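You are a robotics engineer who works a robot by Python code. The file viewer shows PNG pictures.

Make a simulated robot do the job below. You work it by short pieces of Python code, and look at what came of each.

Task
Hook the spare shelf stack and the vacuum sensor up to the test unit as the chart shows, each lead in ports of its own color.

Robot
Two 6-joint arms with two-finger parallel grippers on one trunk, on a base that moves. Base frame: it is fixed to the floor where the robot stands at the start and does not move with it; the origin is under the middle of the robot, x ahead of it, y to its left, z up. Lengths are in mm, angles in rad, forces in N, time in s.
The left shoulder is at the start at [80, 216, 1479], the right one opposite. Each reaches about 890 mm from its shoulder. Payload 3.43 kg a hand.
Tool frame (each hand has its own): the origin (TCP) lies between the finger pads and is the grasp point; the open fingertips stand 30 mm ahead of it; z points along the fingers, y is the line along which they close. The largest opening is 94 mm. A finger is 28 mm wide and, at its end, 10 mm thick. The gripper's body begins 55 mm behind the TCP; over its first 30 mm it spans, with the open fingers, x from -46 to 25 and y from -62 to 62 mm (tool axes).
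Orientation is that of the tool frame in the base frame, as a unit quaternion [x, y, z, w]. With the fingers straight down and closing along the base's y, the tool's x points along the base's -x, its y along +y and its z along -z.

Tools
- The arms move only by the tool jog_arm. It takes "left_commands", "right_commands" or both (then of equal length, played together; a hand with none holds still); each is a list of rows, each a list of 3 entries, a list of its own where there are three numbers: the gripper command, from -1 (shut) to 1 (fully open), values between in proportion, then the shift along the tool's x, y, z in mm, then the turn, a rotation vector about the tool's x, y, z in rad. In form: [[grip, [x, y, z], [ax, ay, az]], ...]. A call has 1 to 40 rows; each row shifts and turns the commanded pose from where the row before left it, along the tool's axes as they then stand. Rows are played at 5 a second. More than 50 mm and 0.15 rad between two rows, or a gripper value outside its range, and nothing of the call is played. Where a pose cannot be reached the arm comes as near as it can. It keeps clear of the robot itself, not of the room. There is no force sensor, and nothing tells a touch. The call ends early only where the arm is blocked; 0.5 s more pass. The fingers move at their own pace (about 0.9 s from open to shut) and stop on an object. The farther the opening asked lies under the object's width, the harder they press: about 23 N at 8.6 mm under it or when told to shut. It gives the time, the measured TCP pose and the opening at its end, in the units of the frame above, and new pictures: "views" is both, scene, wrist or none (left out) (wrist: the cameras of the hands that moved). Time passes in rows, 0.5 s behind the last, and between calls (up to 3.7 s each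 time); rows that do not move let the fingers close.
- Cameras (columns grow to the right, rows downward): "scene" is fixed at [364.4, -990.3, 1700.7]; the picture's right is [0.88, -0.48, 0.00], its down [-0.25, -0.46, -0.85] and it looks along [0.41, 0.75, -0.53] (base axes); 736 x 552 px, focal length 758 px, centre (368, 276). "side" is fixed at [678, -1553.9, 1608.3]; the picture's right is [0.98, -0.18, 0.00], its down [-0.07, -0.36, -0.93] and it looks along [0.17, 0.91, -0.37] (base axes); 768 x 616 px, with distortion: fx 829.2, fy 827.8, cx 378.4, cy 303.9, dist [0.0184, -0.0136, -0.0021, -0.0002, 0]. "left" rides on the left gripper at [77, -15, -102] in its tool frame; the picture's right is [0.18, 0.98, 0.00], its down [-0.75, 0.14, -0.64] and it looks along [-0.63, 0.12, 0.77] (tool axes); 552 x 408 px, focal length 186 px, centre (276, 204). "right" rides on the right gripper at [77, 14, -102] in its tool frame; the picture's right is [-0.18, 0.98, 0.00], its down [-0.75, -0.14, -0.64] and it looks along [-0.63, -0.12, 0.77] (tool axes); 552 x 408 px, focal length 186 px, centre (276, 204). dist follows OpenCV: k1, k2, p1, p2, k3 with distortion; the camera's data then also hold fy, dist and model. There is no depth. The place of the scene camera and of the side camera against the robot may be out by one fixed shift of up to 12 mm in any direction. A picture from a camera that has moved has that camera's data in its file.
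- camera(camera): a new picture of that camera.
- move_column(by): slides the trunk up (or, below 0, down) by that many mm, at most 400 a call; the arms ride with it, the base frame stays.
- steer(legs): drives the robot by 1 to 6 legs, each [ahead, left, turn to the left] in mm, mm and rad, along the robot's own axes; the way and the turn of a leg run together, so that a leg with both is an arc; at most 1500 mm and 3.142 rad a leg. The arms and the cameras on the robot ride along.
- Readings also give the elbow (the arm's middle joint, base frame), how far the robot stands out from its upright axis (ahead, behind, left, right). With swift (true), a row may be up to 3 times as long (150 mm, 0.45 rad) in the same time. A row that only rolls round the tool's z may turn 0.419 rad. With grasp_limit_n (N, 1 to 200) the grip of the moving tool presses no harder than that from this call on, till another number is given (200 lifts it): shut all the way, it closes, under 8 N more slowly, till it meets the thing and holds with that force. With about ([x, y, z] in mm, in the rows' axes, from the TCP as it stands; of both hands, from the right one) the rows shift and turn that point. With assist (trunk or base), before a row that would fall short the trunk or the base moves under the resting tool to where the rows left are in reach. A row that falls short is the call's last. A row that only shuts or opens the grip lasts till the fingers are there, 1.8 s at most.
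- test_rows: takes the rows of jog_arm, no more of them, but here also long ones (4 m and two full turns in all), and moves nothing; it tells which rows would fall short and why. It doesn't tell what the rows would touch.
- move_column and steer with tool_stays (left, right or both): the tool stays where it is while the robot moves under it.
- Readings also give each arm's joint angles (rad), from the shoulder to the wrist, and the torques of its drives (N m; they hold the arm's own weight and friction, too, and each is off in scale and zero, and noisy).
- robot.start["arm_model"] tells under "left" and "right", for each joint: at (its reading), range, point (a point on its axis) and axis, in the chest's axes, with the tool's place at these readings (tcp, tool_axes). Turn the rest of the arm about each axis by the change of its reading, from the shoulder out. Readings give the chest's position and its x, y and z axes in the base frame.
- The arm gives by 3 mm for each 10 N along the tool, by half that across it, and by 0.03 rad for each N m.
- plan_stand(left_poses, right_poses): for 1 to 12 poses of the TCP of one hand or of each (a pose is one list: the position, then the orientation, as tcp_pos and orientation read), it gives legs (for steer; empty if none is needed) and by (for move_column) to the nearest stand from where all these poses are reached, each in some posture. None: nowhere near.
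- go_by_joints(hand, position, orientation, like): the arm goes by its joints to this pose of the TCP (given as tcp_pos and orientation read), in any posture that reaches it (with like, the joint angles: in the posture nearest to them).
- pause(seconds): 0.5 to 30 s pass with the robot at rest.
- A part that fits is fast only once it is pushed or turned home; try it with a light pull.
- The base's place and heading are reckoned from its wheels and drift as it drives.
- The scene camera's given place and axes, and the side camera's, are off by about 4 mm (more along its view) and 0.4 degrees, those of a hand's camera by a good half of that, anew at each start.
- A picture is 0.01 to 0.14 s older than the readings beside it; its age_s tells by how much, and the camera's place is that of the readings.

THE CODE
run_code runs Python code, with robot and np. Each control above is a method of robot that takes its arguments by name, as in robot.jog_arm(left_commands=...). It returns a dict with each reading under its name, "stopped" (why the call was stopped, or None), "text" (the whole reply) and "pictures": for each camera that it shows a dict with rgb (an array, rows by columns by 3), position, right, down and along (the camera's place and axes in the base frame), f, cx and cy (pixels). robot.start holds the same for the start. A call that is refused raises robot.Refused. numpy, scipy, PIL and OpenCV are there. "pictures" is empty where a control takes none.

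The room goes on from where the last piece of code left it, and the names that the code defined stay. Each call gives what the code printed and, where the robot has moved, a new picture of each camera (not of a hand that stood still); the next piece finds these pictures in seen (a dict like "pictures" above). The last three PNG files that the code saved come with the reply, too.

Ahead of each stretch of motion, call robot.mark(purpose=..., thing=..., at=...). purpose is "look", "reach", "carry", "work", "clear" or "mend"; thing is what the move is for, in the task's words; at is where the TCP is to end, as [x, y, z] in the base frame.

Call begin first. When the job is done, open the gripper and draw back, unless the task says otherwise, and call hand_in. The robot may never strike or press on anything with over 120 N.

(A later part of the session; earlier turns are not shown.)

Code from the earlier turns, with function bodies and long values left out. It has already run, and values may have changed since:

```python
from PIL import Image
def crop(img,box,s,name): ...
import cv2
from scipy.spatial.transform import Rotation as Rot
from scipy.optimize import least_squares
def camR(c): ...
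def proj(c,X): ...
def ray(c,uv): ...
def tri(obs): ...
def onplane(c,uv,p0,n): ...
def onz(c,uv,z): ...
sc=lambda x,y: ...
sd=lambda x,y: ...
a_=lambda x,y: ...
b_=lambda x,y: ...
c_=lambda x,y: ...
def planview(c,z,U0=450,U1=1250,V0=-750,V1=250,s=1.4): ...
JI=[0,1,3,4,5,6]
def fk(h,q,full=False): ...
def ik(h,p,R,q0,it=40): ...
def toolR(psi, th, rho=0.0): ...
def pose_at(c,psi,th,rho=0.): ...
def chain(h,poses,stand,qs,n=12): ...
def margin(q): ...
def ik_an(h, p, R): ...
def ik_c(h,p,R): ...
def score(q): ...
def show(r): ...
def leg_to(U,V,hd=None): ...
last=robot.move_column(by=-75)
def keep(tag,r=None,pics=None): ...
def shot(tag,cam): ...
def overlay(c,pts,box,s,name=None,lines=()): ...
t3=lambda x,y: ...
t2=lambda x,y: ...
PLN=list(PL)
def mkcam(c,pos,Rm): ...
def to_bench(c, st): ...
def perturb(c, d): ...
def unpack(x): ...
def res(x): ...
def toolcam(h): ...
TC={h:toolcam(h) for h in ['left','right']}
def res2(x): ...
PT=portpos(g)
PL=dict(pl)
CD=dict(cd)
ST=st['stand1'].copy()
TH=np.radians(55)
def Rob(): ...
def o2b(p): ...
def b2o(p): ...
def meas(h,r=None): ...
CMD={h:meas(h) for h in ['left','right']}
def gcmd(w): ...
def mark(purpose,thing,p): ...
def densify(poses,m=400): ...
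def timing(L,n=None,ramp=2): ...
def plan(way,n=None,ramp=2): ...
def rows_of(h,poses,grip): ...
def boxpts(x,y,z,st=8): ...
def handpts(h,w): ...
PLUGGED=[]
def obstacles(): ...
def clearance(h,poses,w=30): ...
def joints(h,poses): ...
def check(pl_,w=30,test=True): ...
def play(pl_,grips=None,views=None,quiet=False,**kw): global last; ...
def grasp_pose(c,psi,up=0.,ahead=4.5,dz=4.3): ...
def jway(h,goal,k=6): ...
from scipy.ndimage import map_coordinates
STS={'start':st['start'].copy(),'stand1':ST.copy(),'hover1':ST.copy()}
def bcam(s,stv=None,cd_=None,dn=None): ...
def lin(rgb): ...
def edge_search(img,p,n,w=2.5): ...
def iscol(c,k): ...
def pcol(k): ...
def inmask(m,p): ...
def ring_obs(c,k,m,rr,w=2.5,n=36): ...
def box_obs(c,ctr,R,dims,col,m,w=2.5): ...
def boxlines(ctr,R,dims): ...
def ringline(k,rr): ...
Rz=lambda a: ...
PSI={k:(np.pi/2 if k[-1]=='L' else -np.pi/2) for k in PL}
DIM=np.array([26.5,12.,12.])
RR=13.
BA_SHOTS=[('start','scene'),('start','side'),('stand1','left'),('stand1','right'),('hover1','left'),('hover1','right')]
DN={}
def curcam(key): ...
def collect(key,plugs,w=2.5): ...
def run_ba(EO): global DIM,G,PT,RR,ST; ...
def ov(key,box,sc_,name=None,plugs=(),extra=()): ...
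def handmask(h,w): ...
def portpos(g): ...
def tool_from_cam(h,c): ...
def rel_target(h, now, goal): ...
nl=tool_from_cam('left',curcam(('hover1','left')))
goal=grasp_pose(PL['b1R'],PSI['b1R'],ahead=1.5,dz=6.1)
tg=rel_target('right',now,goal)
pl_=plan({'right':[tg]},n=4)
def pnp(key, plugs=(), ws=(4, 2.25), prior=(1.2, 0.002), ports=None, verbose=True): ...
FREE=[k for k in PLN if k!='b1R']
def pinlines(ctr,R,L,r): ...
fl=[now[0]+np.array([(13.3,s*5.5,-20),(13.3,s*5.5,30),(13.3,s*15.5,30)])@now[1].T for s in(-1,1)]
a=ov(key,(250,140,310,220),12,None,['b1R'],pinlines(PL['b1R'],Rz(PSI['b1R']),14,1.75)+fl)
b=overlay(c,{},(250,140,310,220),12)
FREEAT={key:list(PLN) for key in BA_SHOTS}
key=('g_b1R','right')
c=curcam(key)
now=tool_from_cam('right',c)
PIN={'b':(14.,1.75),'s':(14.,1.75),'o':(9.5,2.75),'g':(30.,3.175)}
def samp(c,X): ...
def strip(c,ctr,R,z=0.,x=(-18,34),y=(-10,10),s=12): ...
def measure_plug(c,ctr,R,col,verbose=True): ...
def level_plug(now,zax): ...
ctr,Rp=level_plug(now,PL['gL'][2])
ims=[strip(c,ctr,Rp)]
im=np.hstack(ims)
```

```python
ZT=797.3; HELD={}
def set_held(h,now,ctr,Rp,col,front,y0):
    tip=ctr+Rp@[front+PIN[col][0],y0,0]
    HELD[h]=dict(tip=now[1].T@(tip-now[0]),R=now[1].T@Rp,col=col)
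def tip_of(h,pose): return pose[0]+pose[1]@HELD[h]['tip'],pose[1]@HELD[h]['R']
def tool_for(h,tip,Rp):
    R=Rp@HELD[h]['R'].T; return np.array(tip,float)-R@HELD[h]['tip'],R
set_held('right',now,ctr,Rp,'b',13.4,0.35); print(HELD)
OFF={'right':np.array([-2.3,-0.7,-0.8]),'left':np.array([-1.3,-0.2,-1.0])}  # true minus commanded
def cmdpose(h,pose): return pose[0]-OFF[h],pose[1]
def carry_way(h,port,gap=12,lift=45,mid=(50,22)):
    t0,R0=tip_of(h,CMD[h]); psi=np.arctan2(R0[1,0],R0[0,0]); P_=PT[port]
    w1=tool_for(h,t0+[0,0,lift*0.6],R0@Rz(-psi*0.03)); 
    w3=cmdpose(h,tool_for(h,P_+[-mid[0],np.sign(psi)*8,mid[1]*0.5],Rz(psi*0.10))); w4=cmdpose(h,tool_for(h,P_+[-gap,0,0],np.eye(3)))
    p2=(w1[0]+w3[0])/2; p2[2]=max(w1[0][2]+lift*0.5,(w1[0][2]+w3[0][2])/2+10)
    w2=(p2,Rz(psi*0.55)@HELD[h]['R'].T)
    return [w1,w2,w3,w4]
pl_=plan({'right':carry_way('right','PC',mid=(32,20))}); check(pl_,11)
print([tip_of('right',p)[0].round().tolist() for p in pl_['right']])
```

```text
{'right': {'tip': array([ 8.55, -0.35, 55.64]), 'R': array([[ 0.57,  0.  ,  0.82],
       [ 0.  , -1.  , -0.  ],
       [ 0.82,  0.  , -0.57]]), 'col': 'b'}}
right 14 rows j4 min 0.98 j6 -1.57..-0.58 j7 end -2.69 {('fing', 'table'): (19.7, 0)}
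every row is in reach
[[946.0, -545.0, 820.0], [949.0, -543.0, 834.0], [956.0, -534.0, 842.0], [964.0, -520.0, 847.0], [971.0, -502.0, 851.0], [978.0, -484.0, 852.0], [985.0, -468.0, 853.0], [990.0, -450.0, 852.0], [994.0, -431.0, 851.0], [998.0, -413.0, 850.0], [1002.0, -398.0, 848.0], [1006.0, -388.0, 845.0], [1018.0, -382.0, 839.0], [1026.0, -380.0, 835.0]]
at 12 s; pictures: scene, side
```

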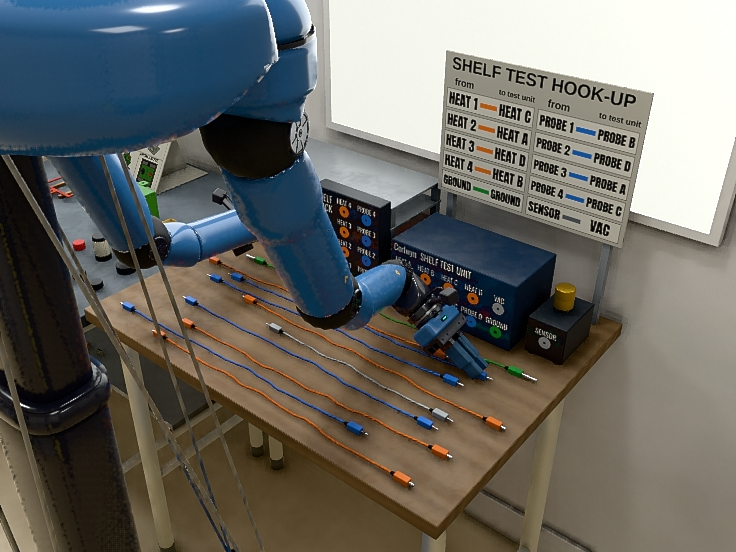

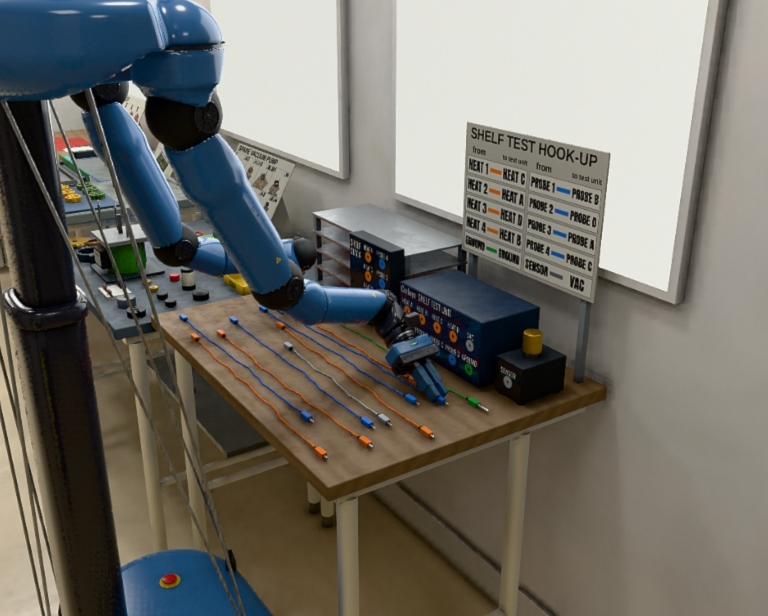

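```python
mark('carry','blue probe lead to PROBE C',pl_['right'][-1][0])
r=play(pl_)
```

```text
right t 15.2 tcp [ 974.14 -380.21  858.9 ] err [-1.43 -0.26 -1.26] rot err mrad [-3.03  2.76 -0.51] w 11.1 q [-0.23 -0.04  1.53 -0.39 -0.58 -2.67] tq [ 0.75 10.03  7.41 -0.15  0.91  0.03] cz 1404.0
at 15 s; pictures: scene, right, side
```

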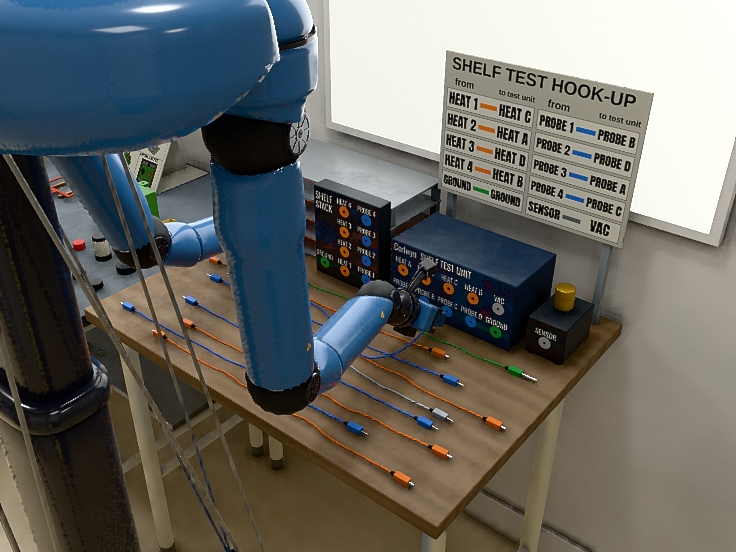

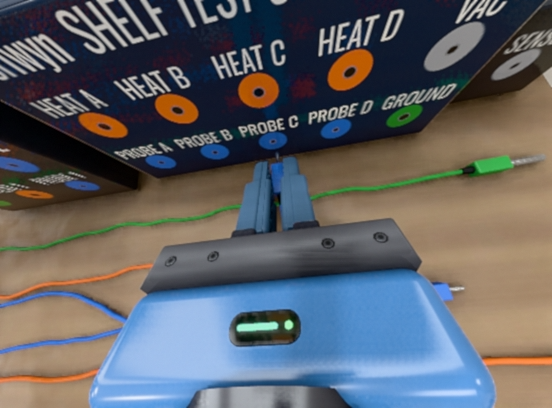

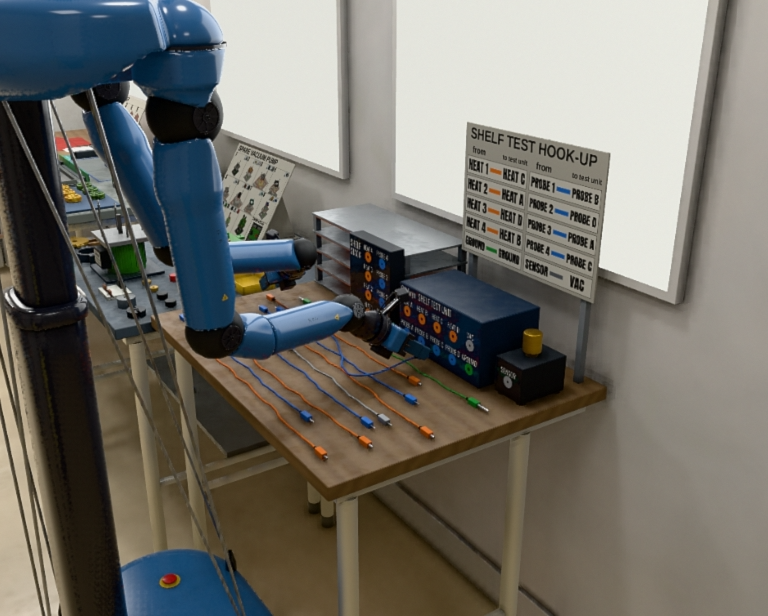

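```python
keep('pre_PC'); STS['pre_PC']=ST.copy(); key=('pre_PC','right')
pnp(key,['gR'])
BA_SHOTS.append(key); FREEAT[key]=['gR']
EO={k_:collect(k_,FREEAT[k_],2.25) for k_ in BA_SHOTS}
# keep the plug's place in the camera frame while the calibration is refitted
run_ba(EO)
c0=curcam(('g_b1R','right')); now0=tool_from_cam('right',c0); ctr,Rp=level_plug(now0,PL['gL'][2]); o,ed=measure_plug(c0,ctr,Rp,'b'); set_held('right',now0,ctr,Rp,'b',ed['front'],o[:,1].mean())
pnp(key,['gR'])
c=curcam(key); now=tool_from_cam('right',c); tip,Rt=tip_of('right',now)
print('true-cmd',now[0]-CMD['right'][0],'tip-port',tip-PT['PC'],'rot',Rot.from_matrix(Rt).as_rotvec()*1000)
def heldlines(h,now):
    tip,Rt=tip_of(h,now); L,r=PIN[HELD[h]['col']]; ctr=tip-Rt[:,0]*(L+13.2)
    return [ctr+np.array([[13.2,-5.5,5.5],[13.2,5.5,5.5]])@Rt.T,ctr+np.array([[-13.2,-5.5,5.5],[-13.2,5.5,5.5]])@Rt.T,tip+np.array([[-L*.7,-r-1,0],[0,-r-1,0],[0,r+1,0],[-L*.7,r+1,0]])@Rt.T]
a=ov(key,(250,125,305,205),12,None,[],heldlines('right',now)); b=overlay(c,{},(250,125,305,205),12)
Image.fromarray(np.hstack([a,b])).save('a.png')
```

```text
('pre_PC', 'right') dn [-0.87 -0.1   0.5 ] [ 0.72 -1.39  3.53]  P1/29[-0.3, -0.2] P2/23[-0.3, -0.2] PA/29[-0.0, 0.0] HA/34[0.0, 0.0] PB/29[0.0, 0.0] HB/35[0.0, 0.0] PC/30[-0.0, 0.0] HC/36[0.0, 0.0] PD/31[0.0, 0.0] HD/36[-0.0, 0.1] G2/29[0.0, 0.1] VAC/36[-0.1, 0.0] S/32[0.2, -0.0] gR/55[0.2, -0.2]
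rms 0.62 G [1026.44 -117.4   832.38   60.12   48.22 1035.61 -268.34  834.46   56.16   54.21 1061.7  -583.61  836.63] zp 802.73 sd [0.53 1.02 0.64 0.15 0.09 0.56 0.96 0.64 0.09 0.1  0.63 1.11 0.67 0.65] RR 12.57 DIM [25.06 10.6  11.21] bias [-0.    0.07  0.07  0.13] ST -0.0111
{'left': [-0.2163, -0.9385, 3.6875, -0.0014, -0.0035, 0.0028], 'right': [-1.6661, 0.0619, -2.1796, 0.0041, -0.0026, 0.0016]}
{('stand1', 'left'): [0.12, 0.05, -0.15], ('stand1', 'right'): [-1.5, 0.18, -0.46], ('hover1', 'left'): [-0.65, 0.63, 1.65], ('hover1', 'right'): [-0.11, 0.41, -0.2], ('g_b1R', 'right'): [-0.42, -0.11, -0.36], ('pre_PC', 'right'): [-0.46, -0.05, 0.2]}
pin y [0.5 0.6 0.6 0.5 0.4 0.3 0.3 0.2 0.1 0.2] mean 0.38 front 13.60 rear -13.40
('pre_PC', 'right') dn [-0.45  0.03  0.25] [ 0.66 -1.27  2.53]  P1/29[-0.2, -0.1] P2/23[-0.1, -0.1] PA/29[-0.1, -0.0] HA/35[-0.0, -0.0] PB/29[-0.0, 0.0] HB/35[0.0, 0.0] PC/30[-0.0, 0.0] HC/36[-0.0, 0.0] PD/31[-0.0, 0.0] HD/35[-0.0, 0.1] G2/29[0.0, 0.1] VAC/36[-0.1, 0.1] S/35[0.1, -0.0] gR/54[0.0, -0.2]
true-cmd [-1.33 -2.84 -2.11] tip-port [-10.65  -1.74  -1.54] rot [-1.37 -0.7  -0.63]
at 15 s; pictures: a.png
```

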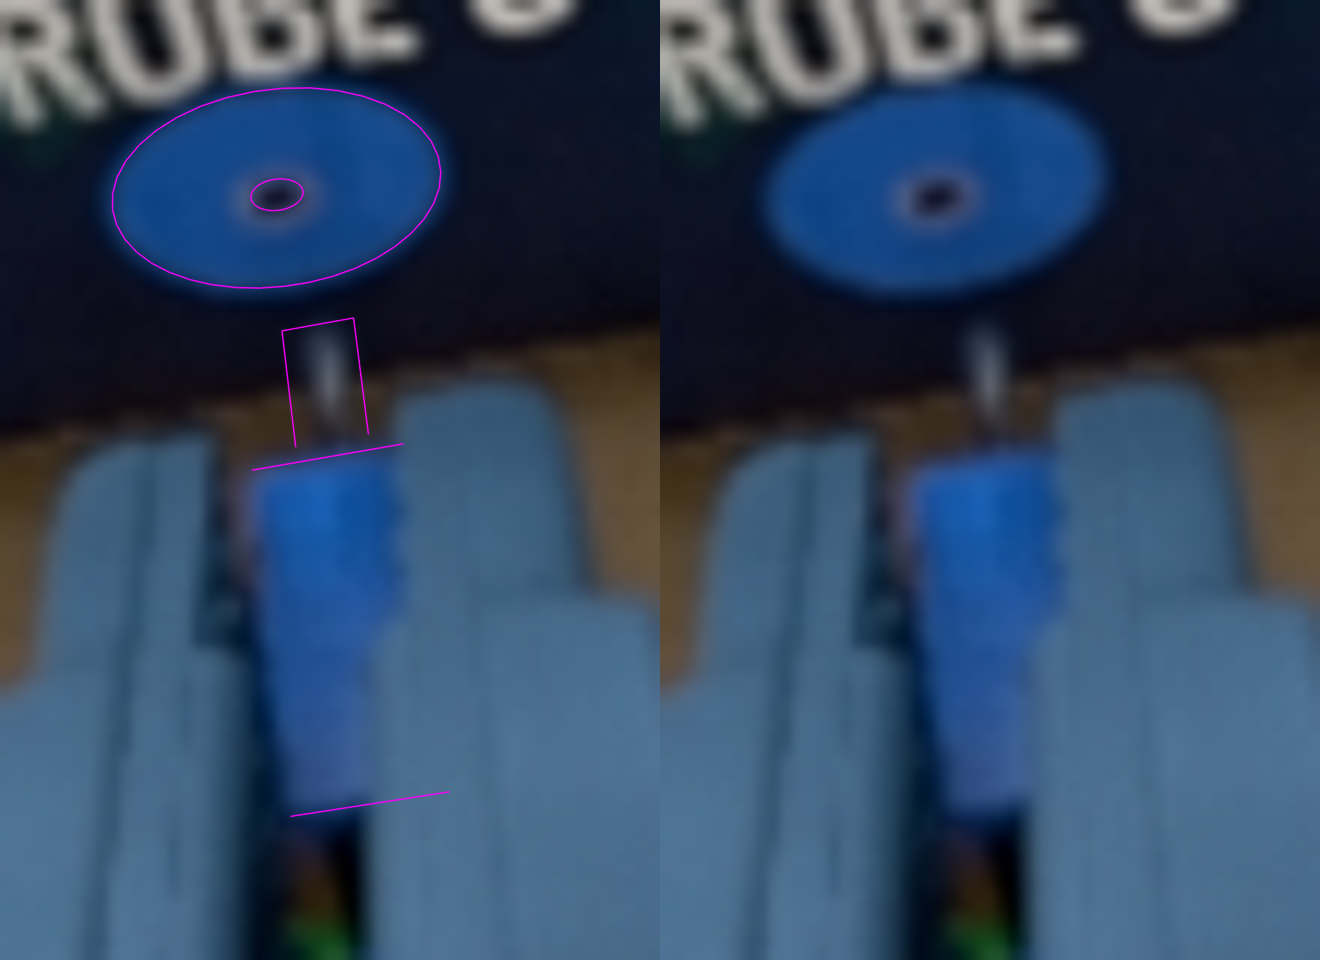

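```python
def shiftcmd(h,d): return CMD[h][0]+np.array(d,float),CMD[h][1]
e=tip-PT['PC']
pl_={'right':[shiftcmd('right',[4,-e[1],-e[2]]),shiftcmd('right',[-e[0]-1.0,-e[1],-e[2]])]}
mark('work','blue probe lead into PROBE C',pl_['right'][-1][0])
r=play(pl_)
NS=[0]
def look(h,tag=None,pic=None,plugs=(),verbose=True,ports=None):
    NS[0]+=1; tag=tag or 's%d'%NS[0]; c=pic or robot.camera(camera=h)['pictures'][h]
    keep(tag,last,{h:c}); STS[tag]=ST.copy(); key=(tag,h); pnp(key,plugs,verbose=verbose,ports=ports)
    c=curcam(key); return key,c,tool_from_cam(h,c)
def report(h,key,c,now,port,name='a.png'):
    tip,Rt=tip_of(h,now); print('true-cmd',now[0]-CMD[h][0],'tip-port',tip-PT[port],'rot',Rot.from_matrix(Rt).as_rotvec()*1000)
    p=proj(c,tip-Rt[:,0]*(PIN[HELD[h]['col']][0]+2))[0].astype(int); box=(p[0]-27,p[1]-38,p[0]+27,p[1]+38)
    im=np.hstack([ov(key,box,9,None,[],heldlines(h,now)),overlay(c,{},box,9)]); Image.fromarray(im).save(name); return tip-PT[port]
key,c,now=look('right',plugs=['gR']); e=report('right',key,c,now,'PC')
```

```text
right t 16.0 tcp [ 983.07 -378.7   860.3 ] err [-2.18 -0.55 -1.4 ] rot err mrad [-2.12  2.59 -2.25] w 11.1 q [-0.23 -0.02  1.51 -0.38 -0.58 -2.67] tq [ 0.19 10.33  7.47 -0.31  1.02  0.09] cz 1404.0
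('s1', 'right') dn [ 1.4  -0.2   0.08] [ 1.82 -1.37  1.48]  P1/29[-0.1, -0.1] P2/24[-0.1, -0.1] PA/29[-0.1, -0.0] HA/34[0.0, -0.0] PB/29[0.0, 0.0] HB/35[-0.0, -0.0] PC/26[-0.0, 0.1] HC/36[-0.0, 0.0] PD/30[-0.0, 0.1] HD/35[-0.0, 0.1] G2/29[-0.0, 0.1] VAC/36[-0.1, 0.1] S/34[0.2, 0.0] gR/55[0.3, -0.4]
true-cmd [-1.88 -2.59 -2.1 ] tip-port [-1.61  0.17 -0.11] rot [-1.82  1.56 -1.85]
at 16 s; pictures: scene, right, side, a.png
```

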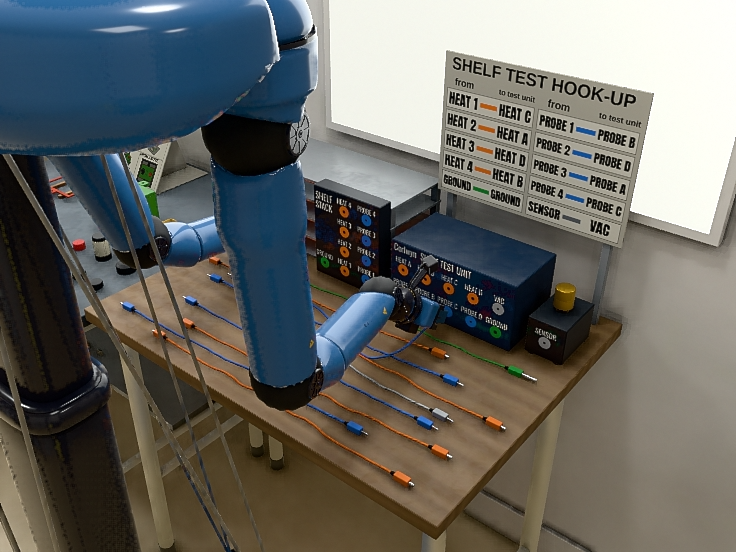

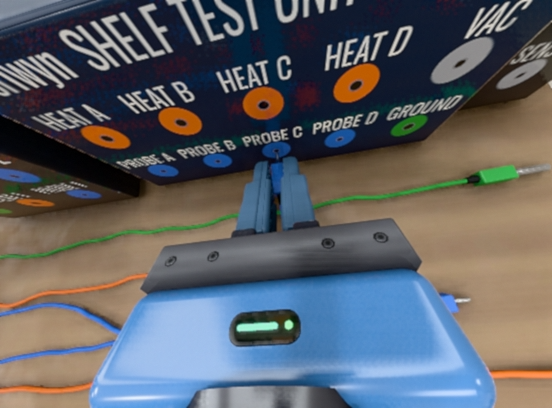

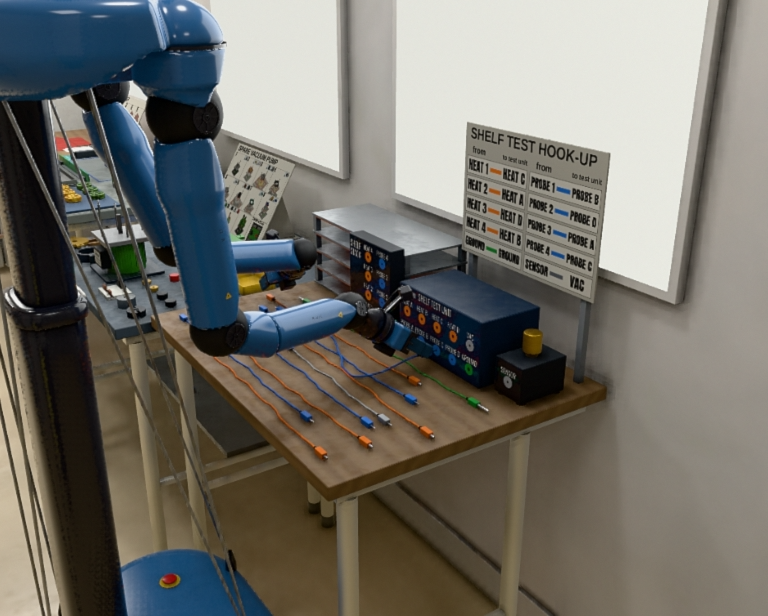

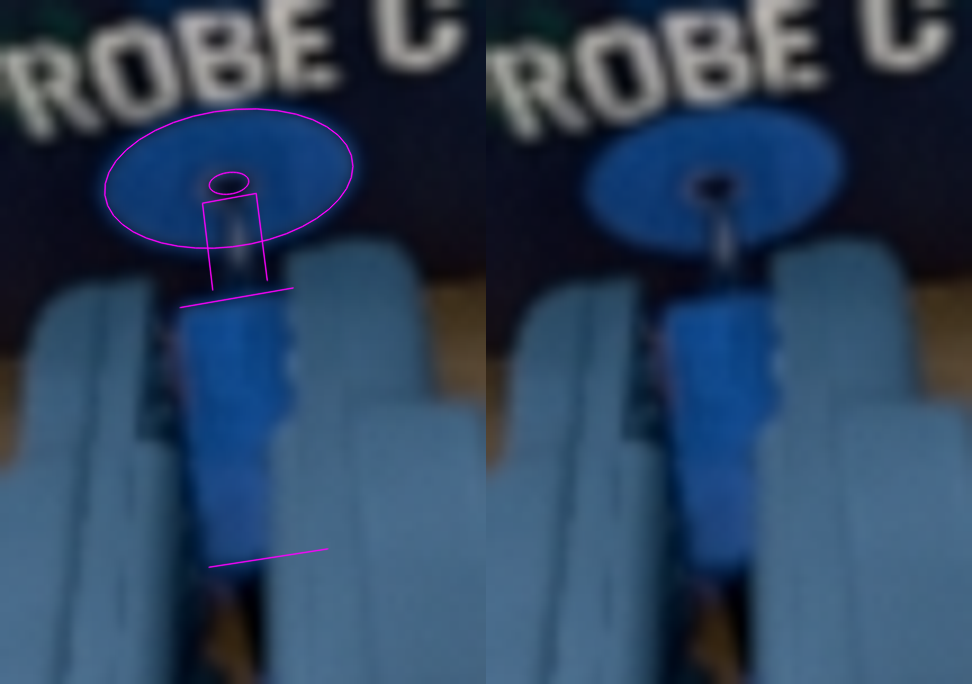

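```python
def tq(h,r=None): return np.array((r or last)[h+'_joint torques'])[JI]
def force(h,t0):
    # force of the hand on the plug (bench axes), from the change of the torques
    q=np.array(last[h+'_joint angles'])[JI]; pos,R,pts,axs=fk(h,q,True); tip=pos+R@np.array([5,0,45.])
    J=np.cross(axs,tip-pts)/1000; W=1/np.array([.4,.4,.3,.2,.2,.2])
    F=np.linalg.lstsq(J*W[:,None],(tq(h)-t0)*W,rcond=None)[0]
    return Rob()@np.array(last['chest axes']).T@F
T0={'right':tq('right')}
r=play({'right':[shiftcmd('right',[3,-0.1,0]),shiftcmd('right',[6.5,-0.1,0])]}); F=force('right',T0['right']); print('F',F)
key,c,now=look('right',verbose=False); e=report('right',key,c,now,'PC','a.png')
if F[0]<6 and e[0]>3:
    r=play({'right':[shiftcmd('right',[3,0,0]),shiftcmd('right',[6,0,0]),shiftcmd('right',[9,0,0])]}); F=force('right',T0['right']); print('F',F)
    key,c,now=look('right',verbose=False); e=report('right',key,c,now,'PC','b.png')
```

```text
right t 17.0 tcp [ 988.68 -378.17  861.3 ] err [-3.07  0.07 -0.4 ] rot err mrad [ 1.88  4.55 -0.6 ] w 11.1 q [-0.22 -0.    1.49 -0.37 -0.58 -2.68] tq [ 1.27 12.61  8.66 -0.35  1.6   0.05] cz 1403.8
F [ 3.52 -0.97  0.98]
true-cmd [-2.54 -2.53 -1.67] tip-port [4.22 0.34 0.31] rot [ 4.01  1.97 -0.77]
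right t 17.8 tcp [ 994.65 -377.58  861.5 ] err [-6.1   0.67 -0.2 ] rot err mrad [5.36 3.87 1.21] w 11.1 q [-0.22  0.02  1.47 -0.36 -0.58 -2.7 ] tq [ 2.32 15.03  8.1  -0.51  1.58  0.06] cz 1404.3
F [12.44 -1.72 -3.6 ]
true-cmd [-6.48 -2.69 -1.67] tip-port [9.27 0.27 0.27] rot [5.3  2.6  0.44]
at 18 s; pictures: scene, right, side, a.png, b.png
```

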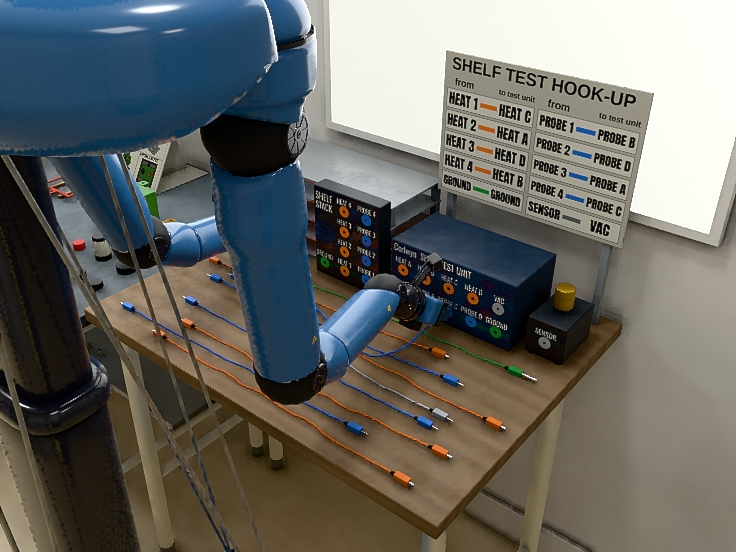

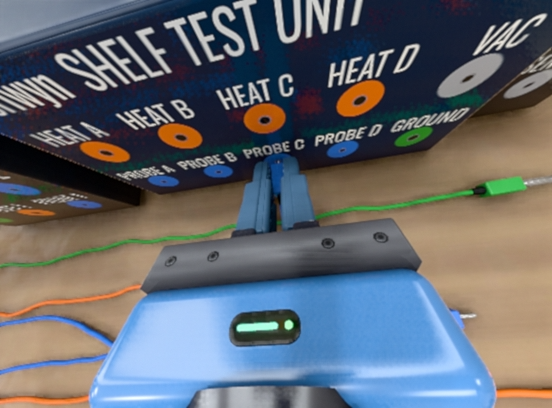

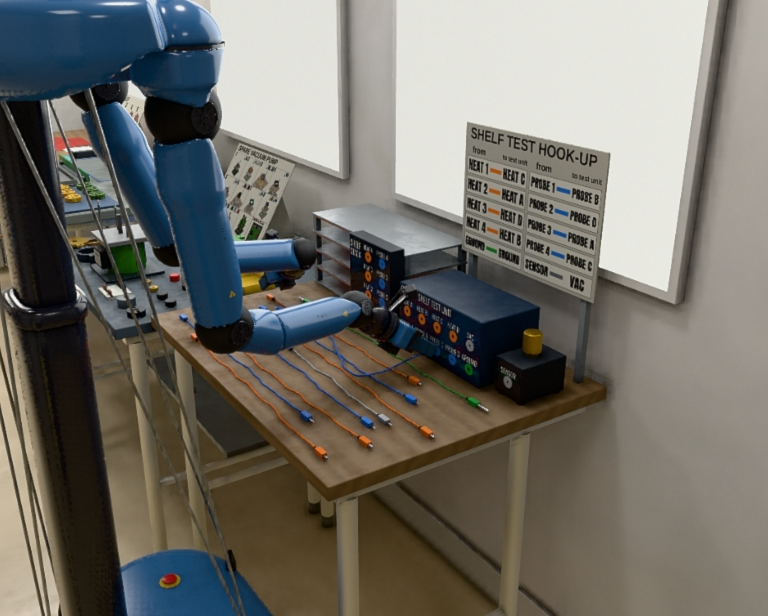

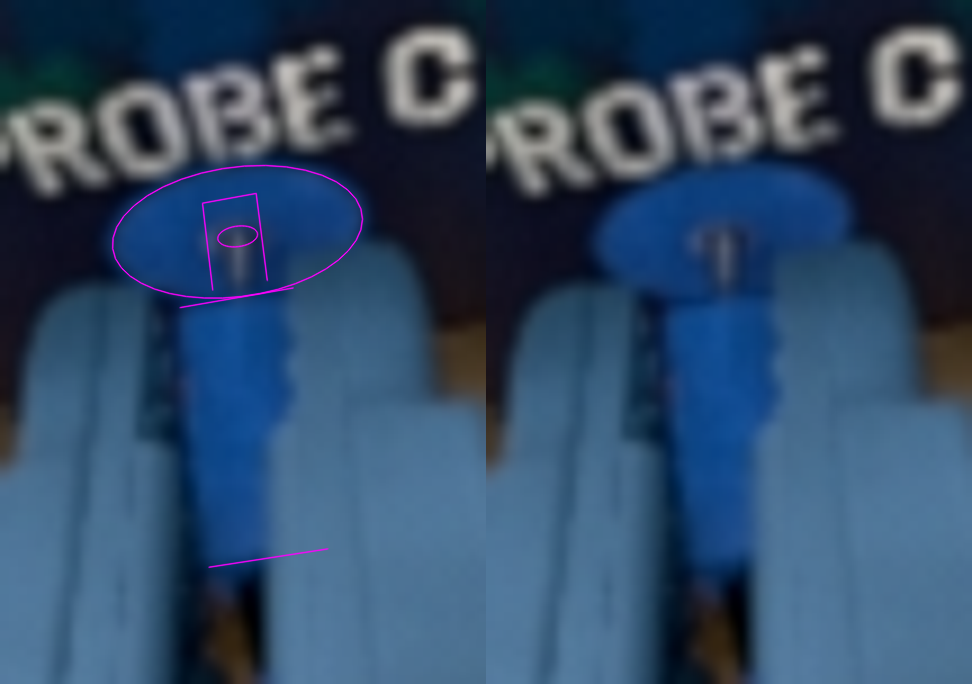

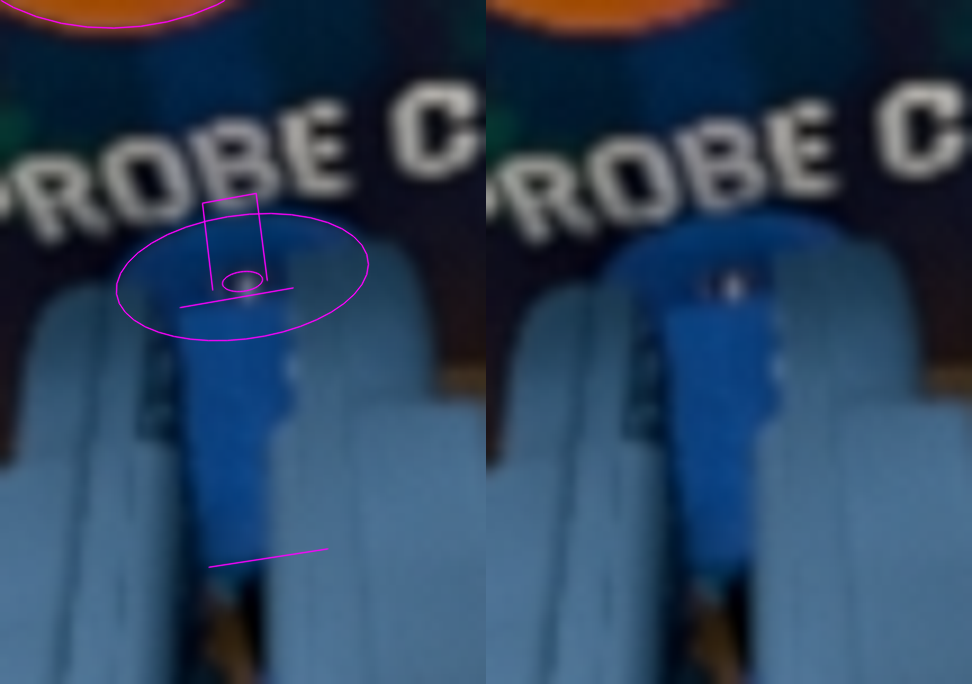

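```python
r=play({'right':[shiftcmd('right',[2.5,0,0]),shiftcmd('right',[5,0,0])]}); F=force('right',T0['right']); print('F',F)
key,c,now=look('right',verbose=False); e=report('right',key,c,now,'PC','a.png')
```

```text
right t 18.3 tcp [ 998.35 -379.09  859.7 ] err [-7.4  -0.84 -2.  ] rot err mrad [ 1.88  4.55 -0.6 ] w 11.1 q [-0.21  0.03  1.46 -0.35 -0.57 -2.7 ] tq [ 3.09 15.31  8.71 -0.7   1.77  0.13] cz 1404.2
F [11.81 -3.03 -2.01]
true-cmd [-6.9  -2.76 -1.74] tip-port [13.84  0.16  0.21] rot [ 4.99  2.58 -0.24]
at 18 s; pictures: scene, right, side, a.png
```

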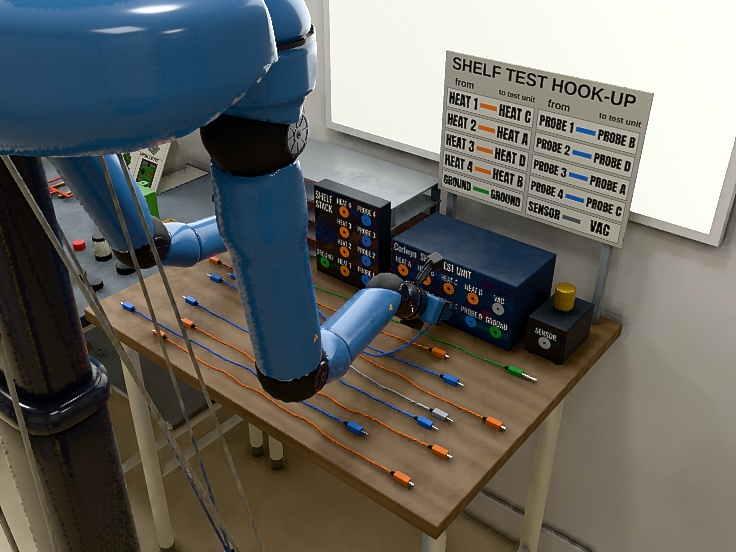

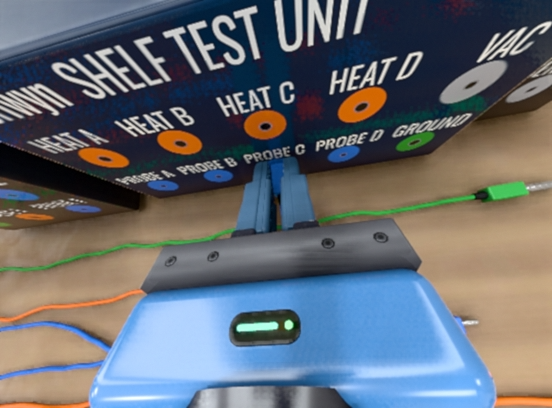

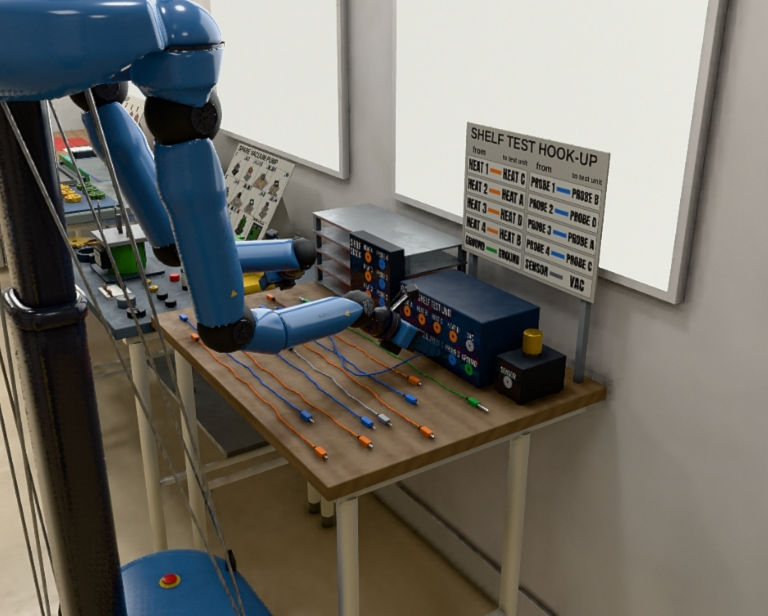

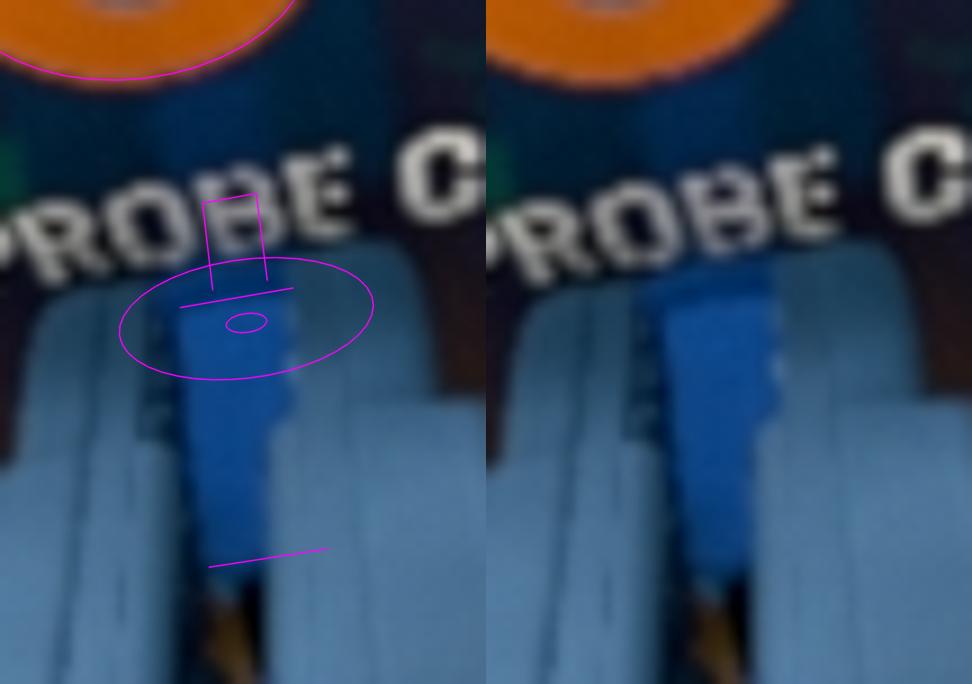

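```python
r=play({'right':[shiftcmd('right',[2.5,0,0])]}); F=force('right',T0['right']); print('F',F)
key,c,now=look('right',verbose=False); e1=report('right',key,c,now,'PC','a.png')
if e1[0]-e[0]<1.2:
    lag=-(now[0]-CMD['right'][0])[0]-1.9
    r=play({'right':[shiftcmd('right',[-lag*0.6,0,0]),shiftcmd('right',[-lag-1.8,0,0])]}); F=force('right',T0['right']); print('pull F',F)
    key,c,now=look('right',verbose=False); e2=report('right',key,c,now,'PC','b.png')
```

```text
right t 18.8 tcp [ 998.5  -379.25  859.7 ] err [-9.75 -1.01 -2.  ] rot err mrad [1.31 6.47 1.31] w 11.1 q [-0.21  0.03  1.45 -0.35 -0.57 -2.71] tq [ 2.98 17.65  8.91 -0.65  2.04  0.07] cz 1402.5
F [17.74 -2.07 -4.13]
true-cmd [-9.33 -2.91 -1.65] tip-port [13.87  0.1   0.21] rot [3.75 4.39 2.08]
right t 19.7 tcp [ 998.22 -379.14  859.3 ] err [-0.8 -0.9 -2.4] rot err mrad [ 3.15 -3.   -1.29] w 11.1 q [-0.22  0.02  1.46 -0.37 -0.56 -2.69] tq [ 0.41 10.2   6.64 -0.17  0.74  0.11] cz 1404.7
pull F [ 2.29  0.01 -2.59]
true-cmd [-0.33 -2.82 -2.06] tip-port [13.86  0.07  0.25] rot [ 3.97 -4.63 -0.31]
at 20 s; pictures: scene, side, a.png, b.png
```

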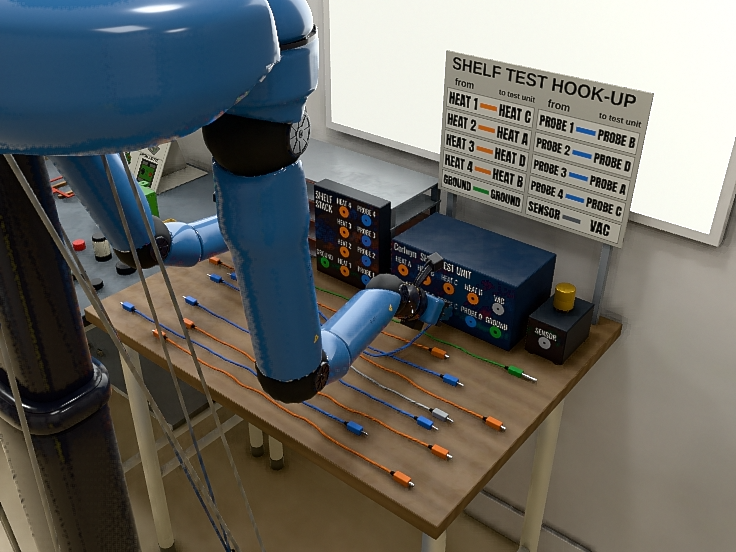

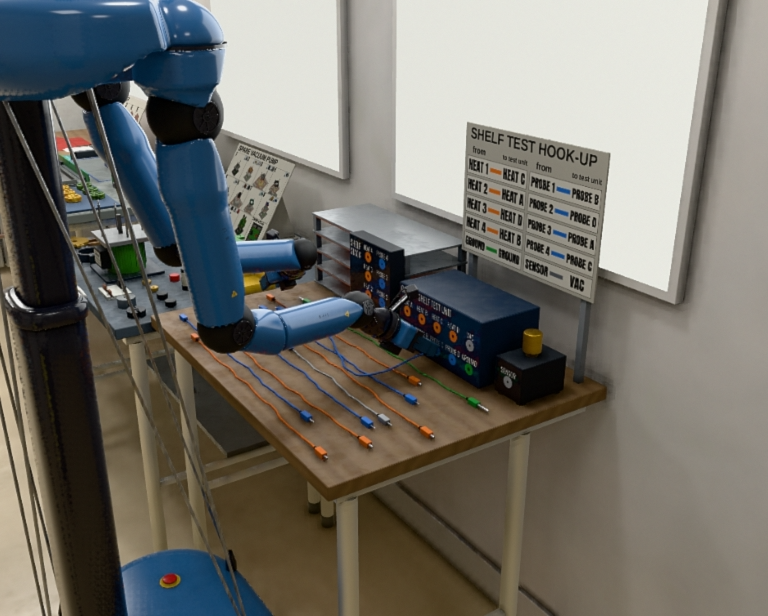

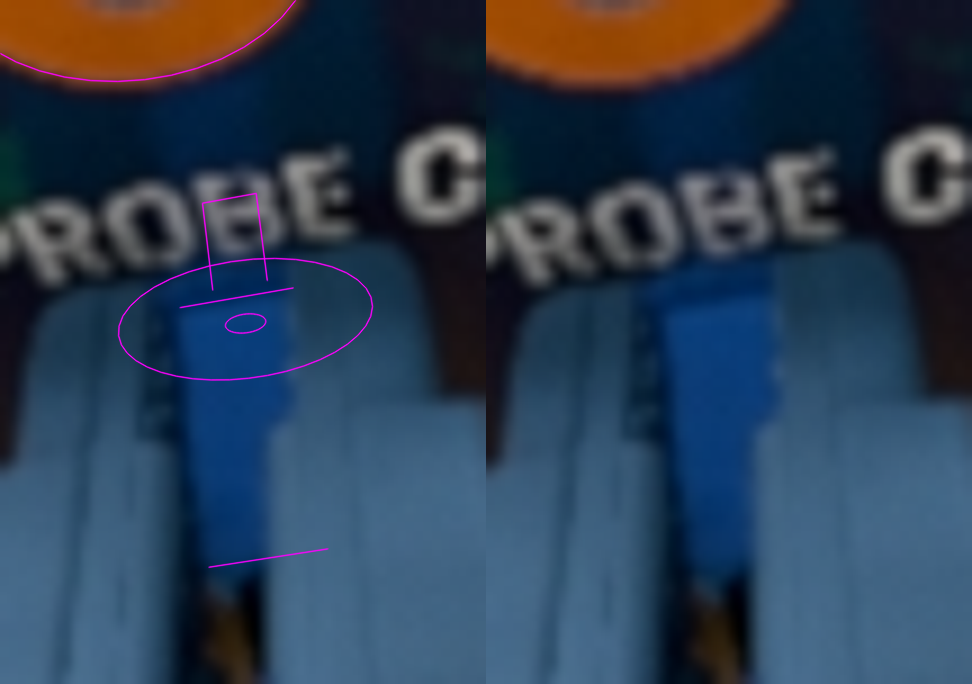

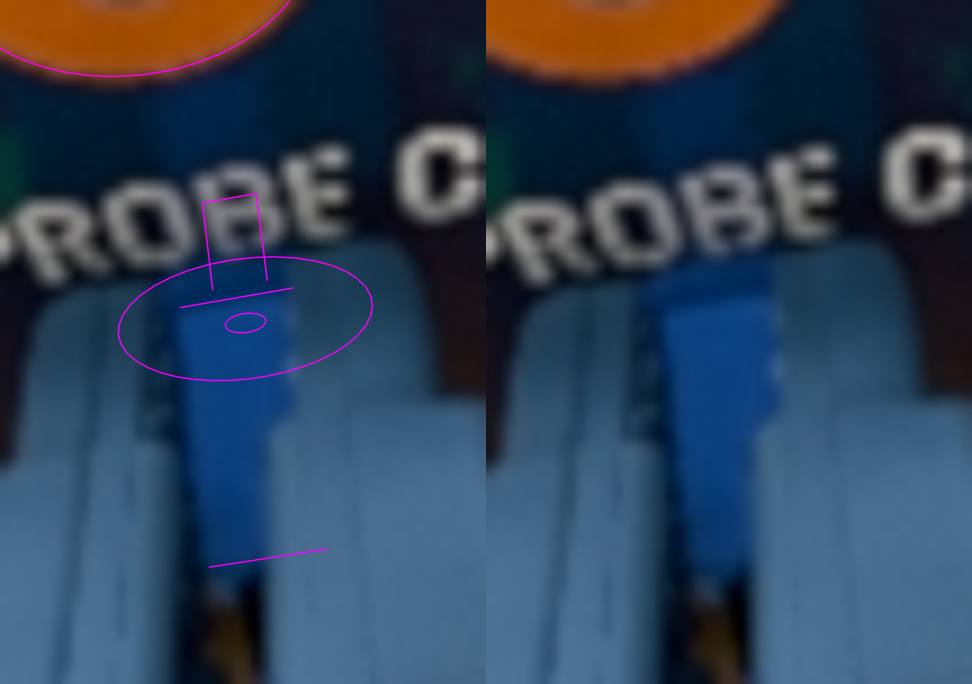

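```python
PLUGGED.append('PC'); HELD.pop('right')
def heading(R): return np.arctan2(R[1,2],R[0,2])
def leave_way(h,goal,rise=28,back=16,top=None):
    p,R=CMD[h]; ps=heading(goal[1]); w1=(p+[-back*0.4,0,rise*0.6],R)
    w2=(p+[-back,0,rise]+(goal[0]-p)*[0.12,0.12,0],Rz(ps*0.12)@R)
    pm=(w2[0]+goal[0])/2; pm[2]=top or max(w2[0][2],goal[0][2]+12)
    return [w1,w2,(pm,toolR(ps*0.58,TH)),goal]
def with_open(pl_,h,n=2):
    pl_[h]=[CMD[h]]*n+pl_[h]; return pl_
gR_=cmdpose('right',grasp_pose(PL['o1R'],PSI['o1R'],up=28,ahead=1.8,dz=5.8))
pl_=plan({'right':leave_way('right',gR_)}); check(pl_,26,False)
mark('clear','blue probe lead in PROBE C',pl_['right'][2][0])
play({'right':[shiftcmd('right',[1.5,0,0])]*2},{'right':gcmd(26)},quiet=True)
print(last['right_width'])
```

```text
right 14 rows j4 min 0.66 j6 -1.68..-0.62 j7 end -1.05 {('fing', 'unit'): (9.6, 0), ('fing', 'PC'): (6.6, 0)}
26.0
at 21 s; pictures: scene, right, side
```

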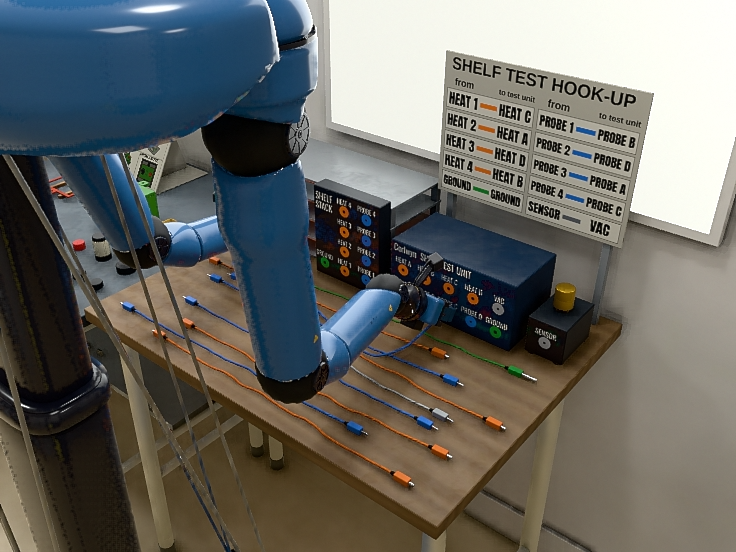

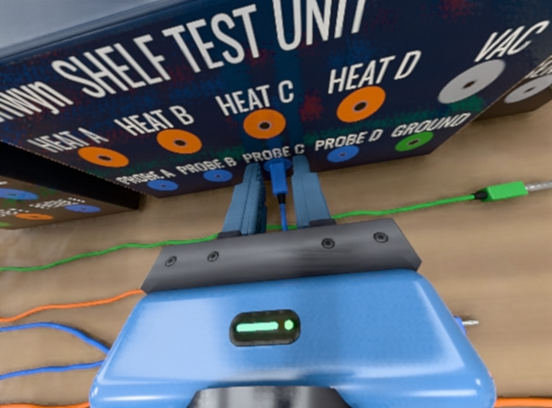

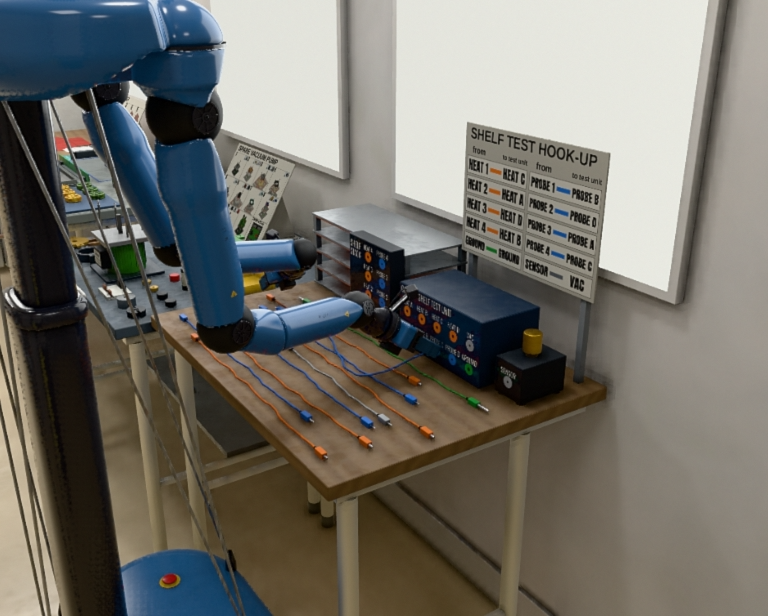

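```python
print(o2b(last['chest position']),joints('right',[cmdpose('right',grasp_pose(PL['o1R'],PSI['o1R'],ahead=1.8,dz=5.8))]))
pl_=plan({'right':leave_way('right',gR_)})
mark('reach','orange heat lead, right plug',gR_[0])
play(pl_)
def fit_plug(key,k,ws=(4,2.25,2.25)):
    c=curcam(key); h=key[1]; m=handmask(h,shot(*key)['r'][h+'_width']) if h in TC else None; ctr=PL[k].copy(); ps=PSI[k]
    for w in ws:
        o=box_obs(c,ctr,Rz(ps),np.array([26.3,10.8,11.1]),k[0],m,w)
        if len(o)<8: print(k,'few edges',len(o)); return ctr,ps
        u,q,n=[np.array(v) for v in zip(*o)]
        f=lambda x:np.r_[((proj(c,np.r_[x[:2],ctr[2]]+(u*[26.3,10.8,11.1])@Rz(x[2]).T)-q)*n).sum(1)/0.4,(x[:2]-PL[k][:2])/5,(x[2]-PSI[k])/0.04]
        x=least_squares(f,np.r_[ctr[:2],ps],x_scale=[1,1,.03],loss='soft_l1').x; ctr=np.r_[x[:2],ctr[2]]; ps=x[2]
    print(k,'n',len(o),'moved',ctr-PL[k],'dpsi %.1f'%np.degrees(ps-PSI[k])); return ctr,ps
def plugview(key,ctr,ps,sc_=7):
    c=curcam(key); p=proj(c,ctr)[0].astype(int); return overlay(c,{},(p[0]-35,p[1]-35,p[0]+35,p[1]+35),sc_,None,boxlines(ctr,Rz(ps),np.array([26.3,10.8,11.1])))
FREE=[k for k in PLN if k not in('b1R',)]
HV={}; ims=[]
for h,k in [('left','o1L'),('right','o1R')]:
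    key,c,now=look(h,plugs=[p for p in FREE if p!=k]); print('true-cmd',now[0]-CMD[h][0],'read-cmd',meas(h)[0]-CMD[h][0]); ctr,ps=fit_plug(key,k); HV[h]=(key,now,ctr,ps); ims.append(plugview(key,ctr,ps))
Image.fromarray(np.hstack(ims)).save('a.png')
```

```text
[ 397.96 -249.34 1404.7 ] OUT OF REACH at [0]
right t 23.8 tcp [ 945.85 -400.36  852.3 ] err [-1.19 -1.06 -2.23] rot err mrad [ 0.87  0.22 -1.64] w 26.0 q [-0.45  0.55  0.67 -0.86 -1.68 -1.05] tq [ 0.5  17.1   5.57 -0.74 -0.56  0.05] cz 1404.7
('s7', 'left') dn [-1.94  1.29  4.86] [ 1.53 -2.48 -0.69]  b3L/73[0.0, -0.0] b4L/8[0.0, 0.0]
true-cmd [-3.67 -0.36 -4.81] read-cmd [-1.21 -0.5   0.07]
o1L n 34 moved [-2.87 -0.96  0.  ] dpsi -0.1
('s8', 'right') dn [-0.56  0.54 -1.4 ] [ 0.64 -0.01  0.59]  HB/35[0.1, -0.1] PC/12[-0.1, -0.0] HC/36[0.0, -0.0] PD/31[-0.0, -0.0] HD/36[0.0, 0.0] G2/29[0.0, 0.0] VAC/36[-0.0, 0.1] S/33[-0.1, 0.1] gR/25[-0.3, 0.1] b2R/35[0.2, -0.5] o2R/28[0.2, 0.5] sR/37[0.1, 0.2] b3R/43[-0.1, 0.1] o3R/43[0.1, 0.1]
true-cmd [-1.36 -1.18 -2.74] read-cmd [-1.19 -1.06 -2.23]
o1R n 38 moved [ 0.34 -1.77  0.  ] dpsi -0.7
at 24 s; pictures: scene, right, side, a.png
```

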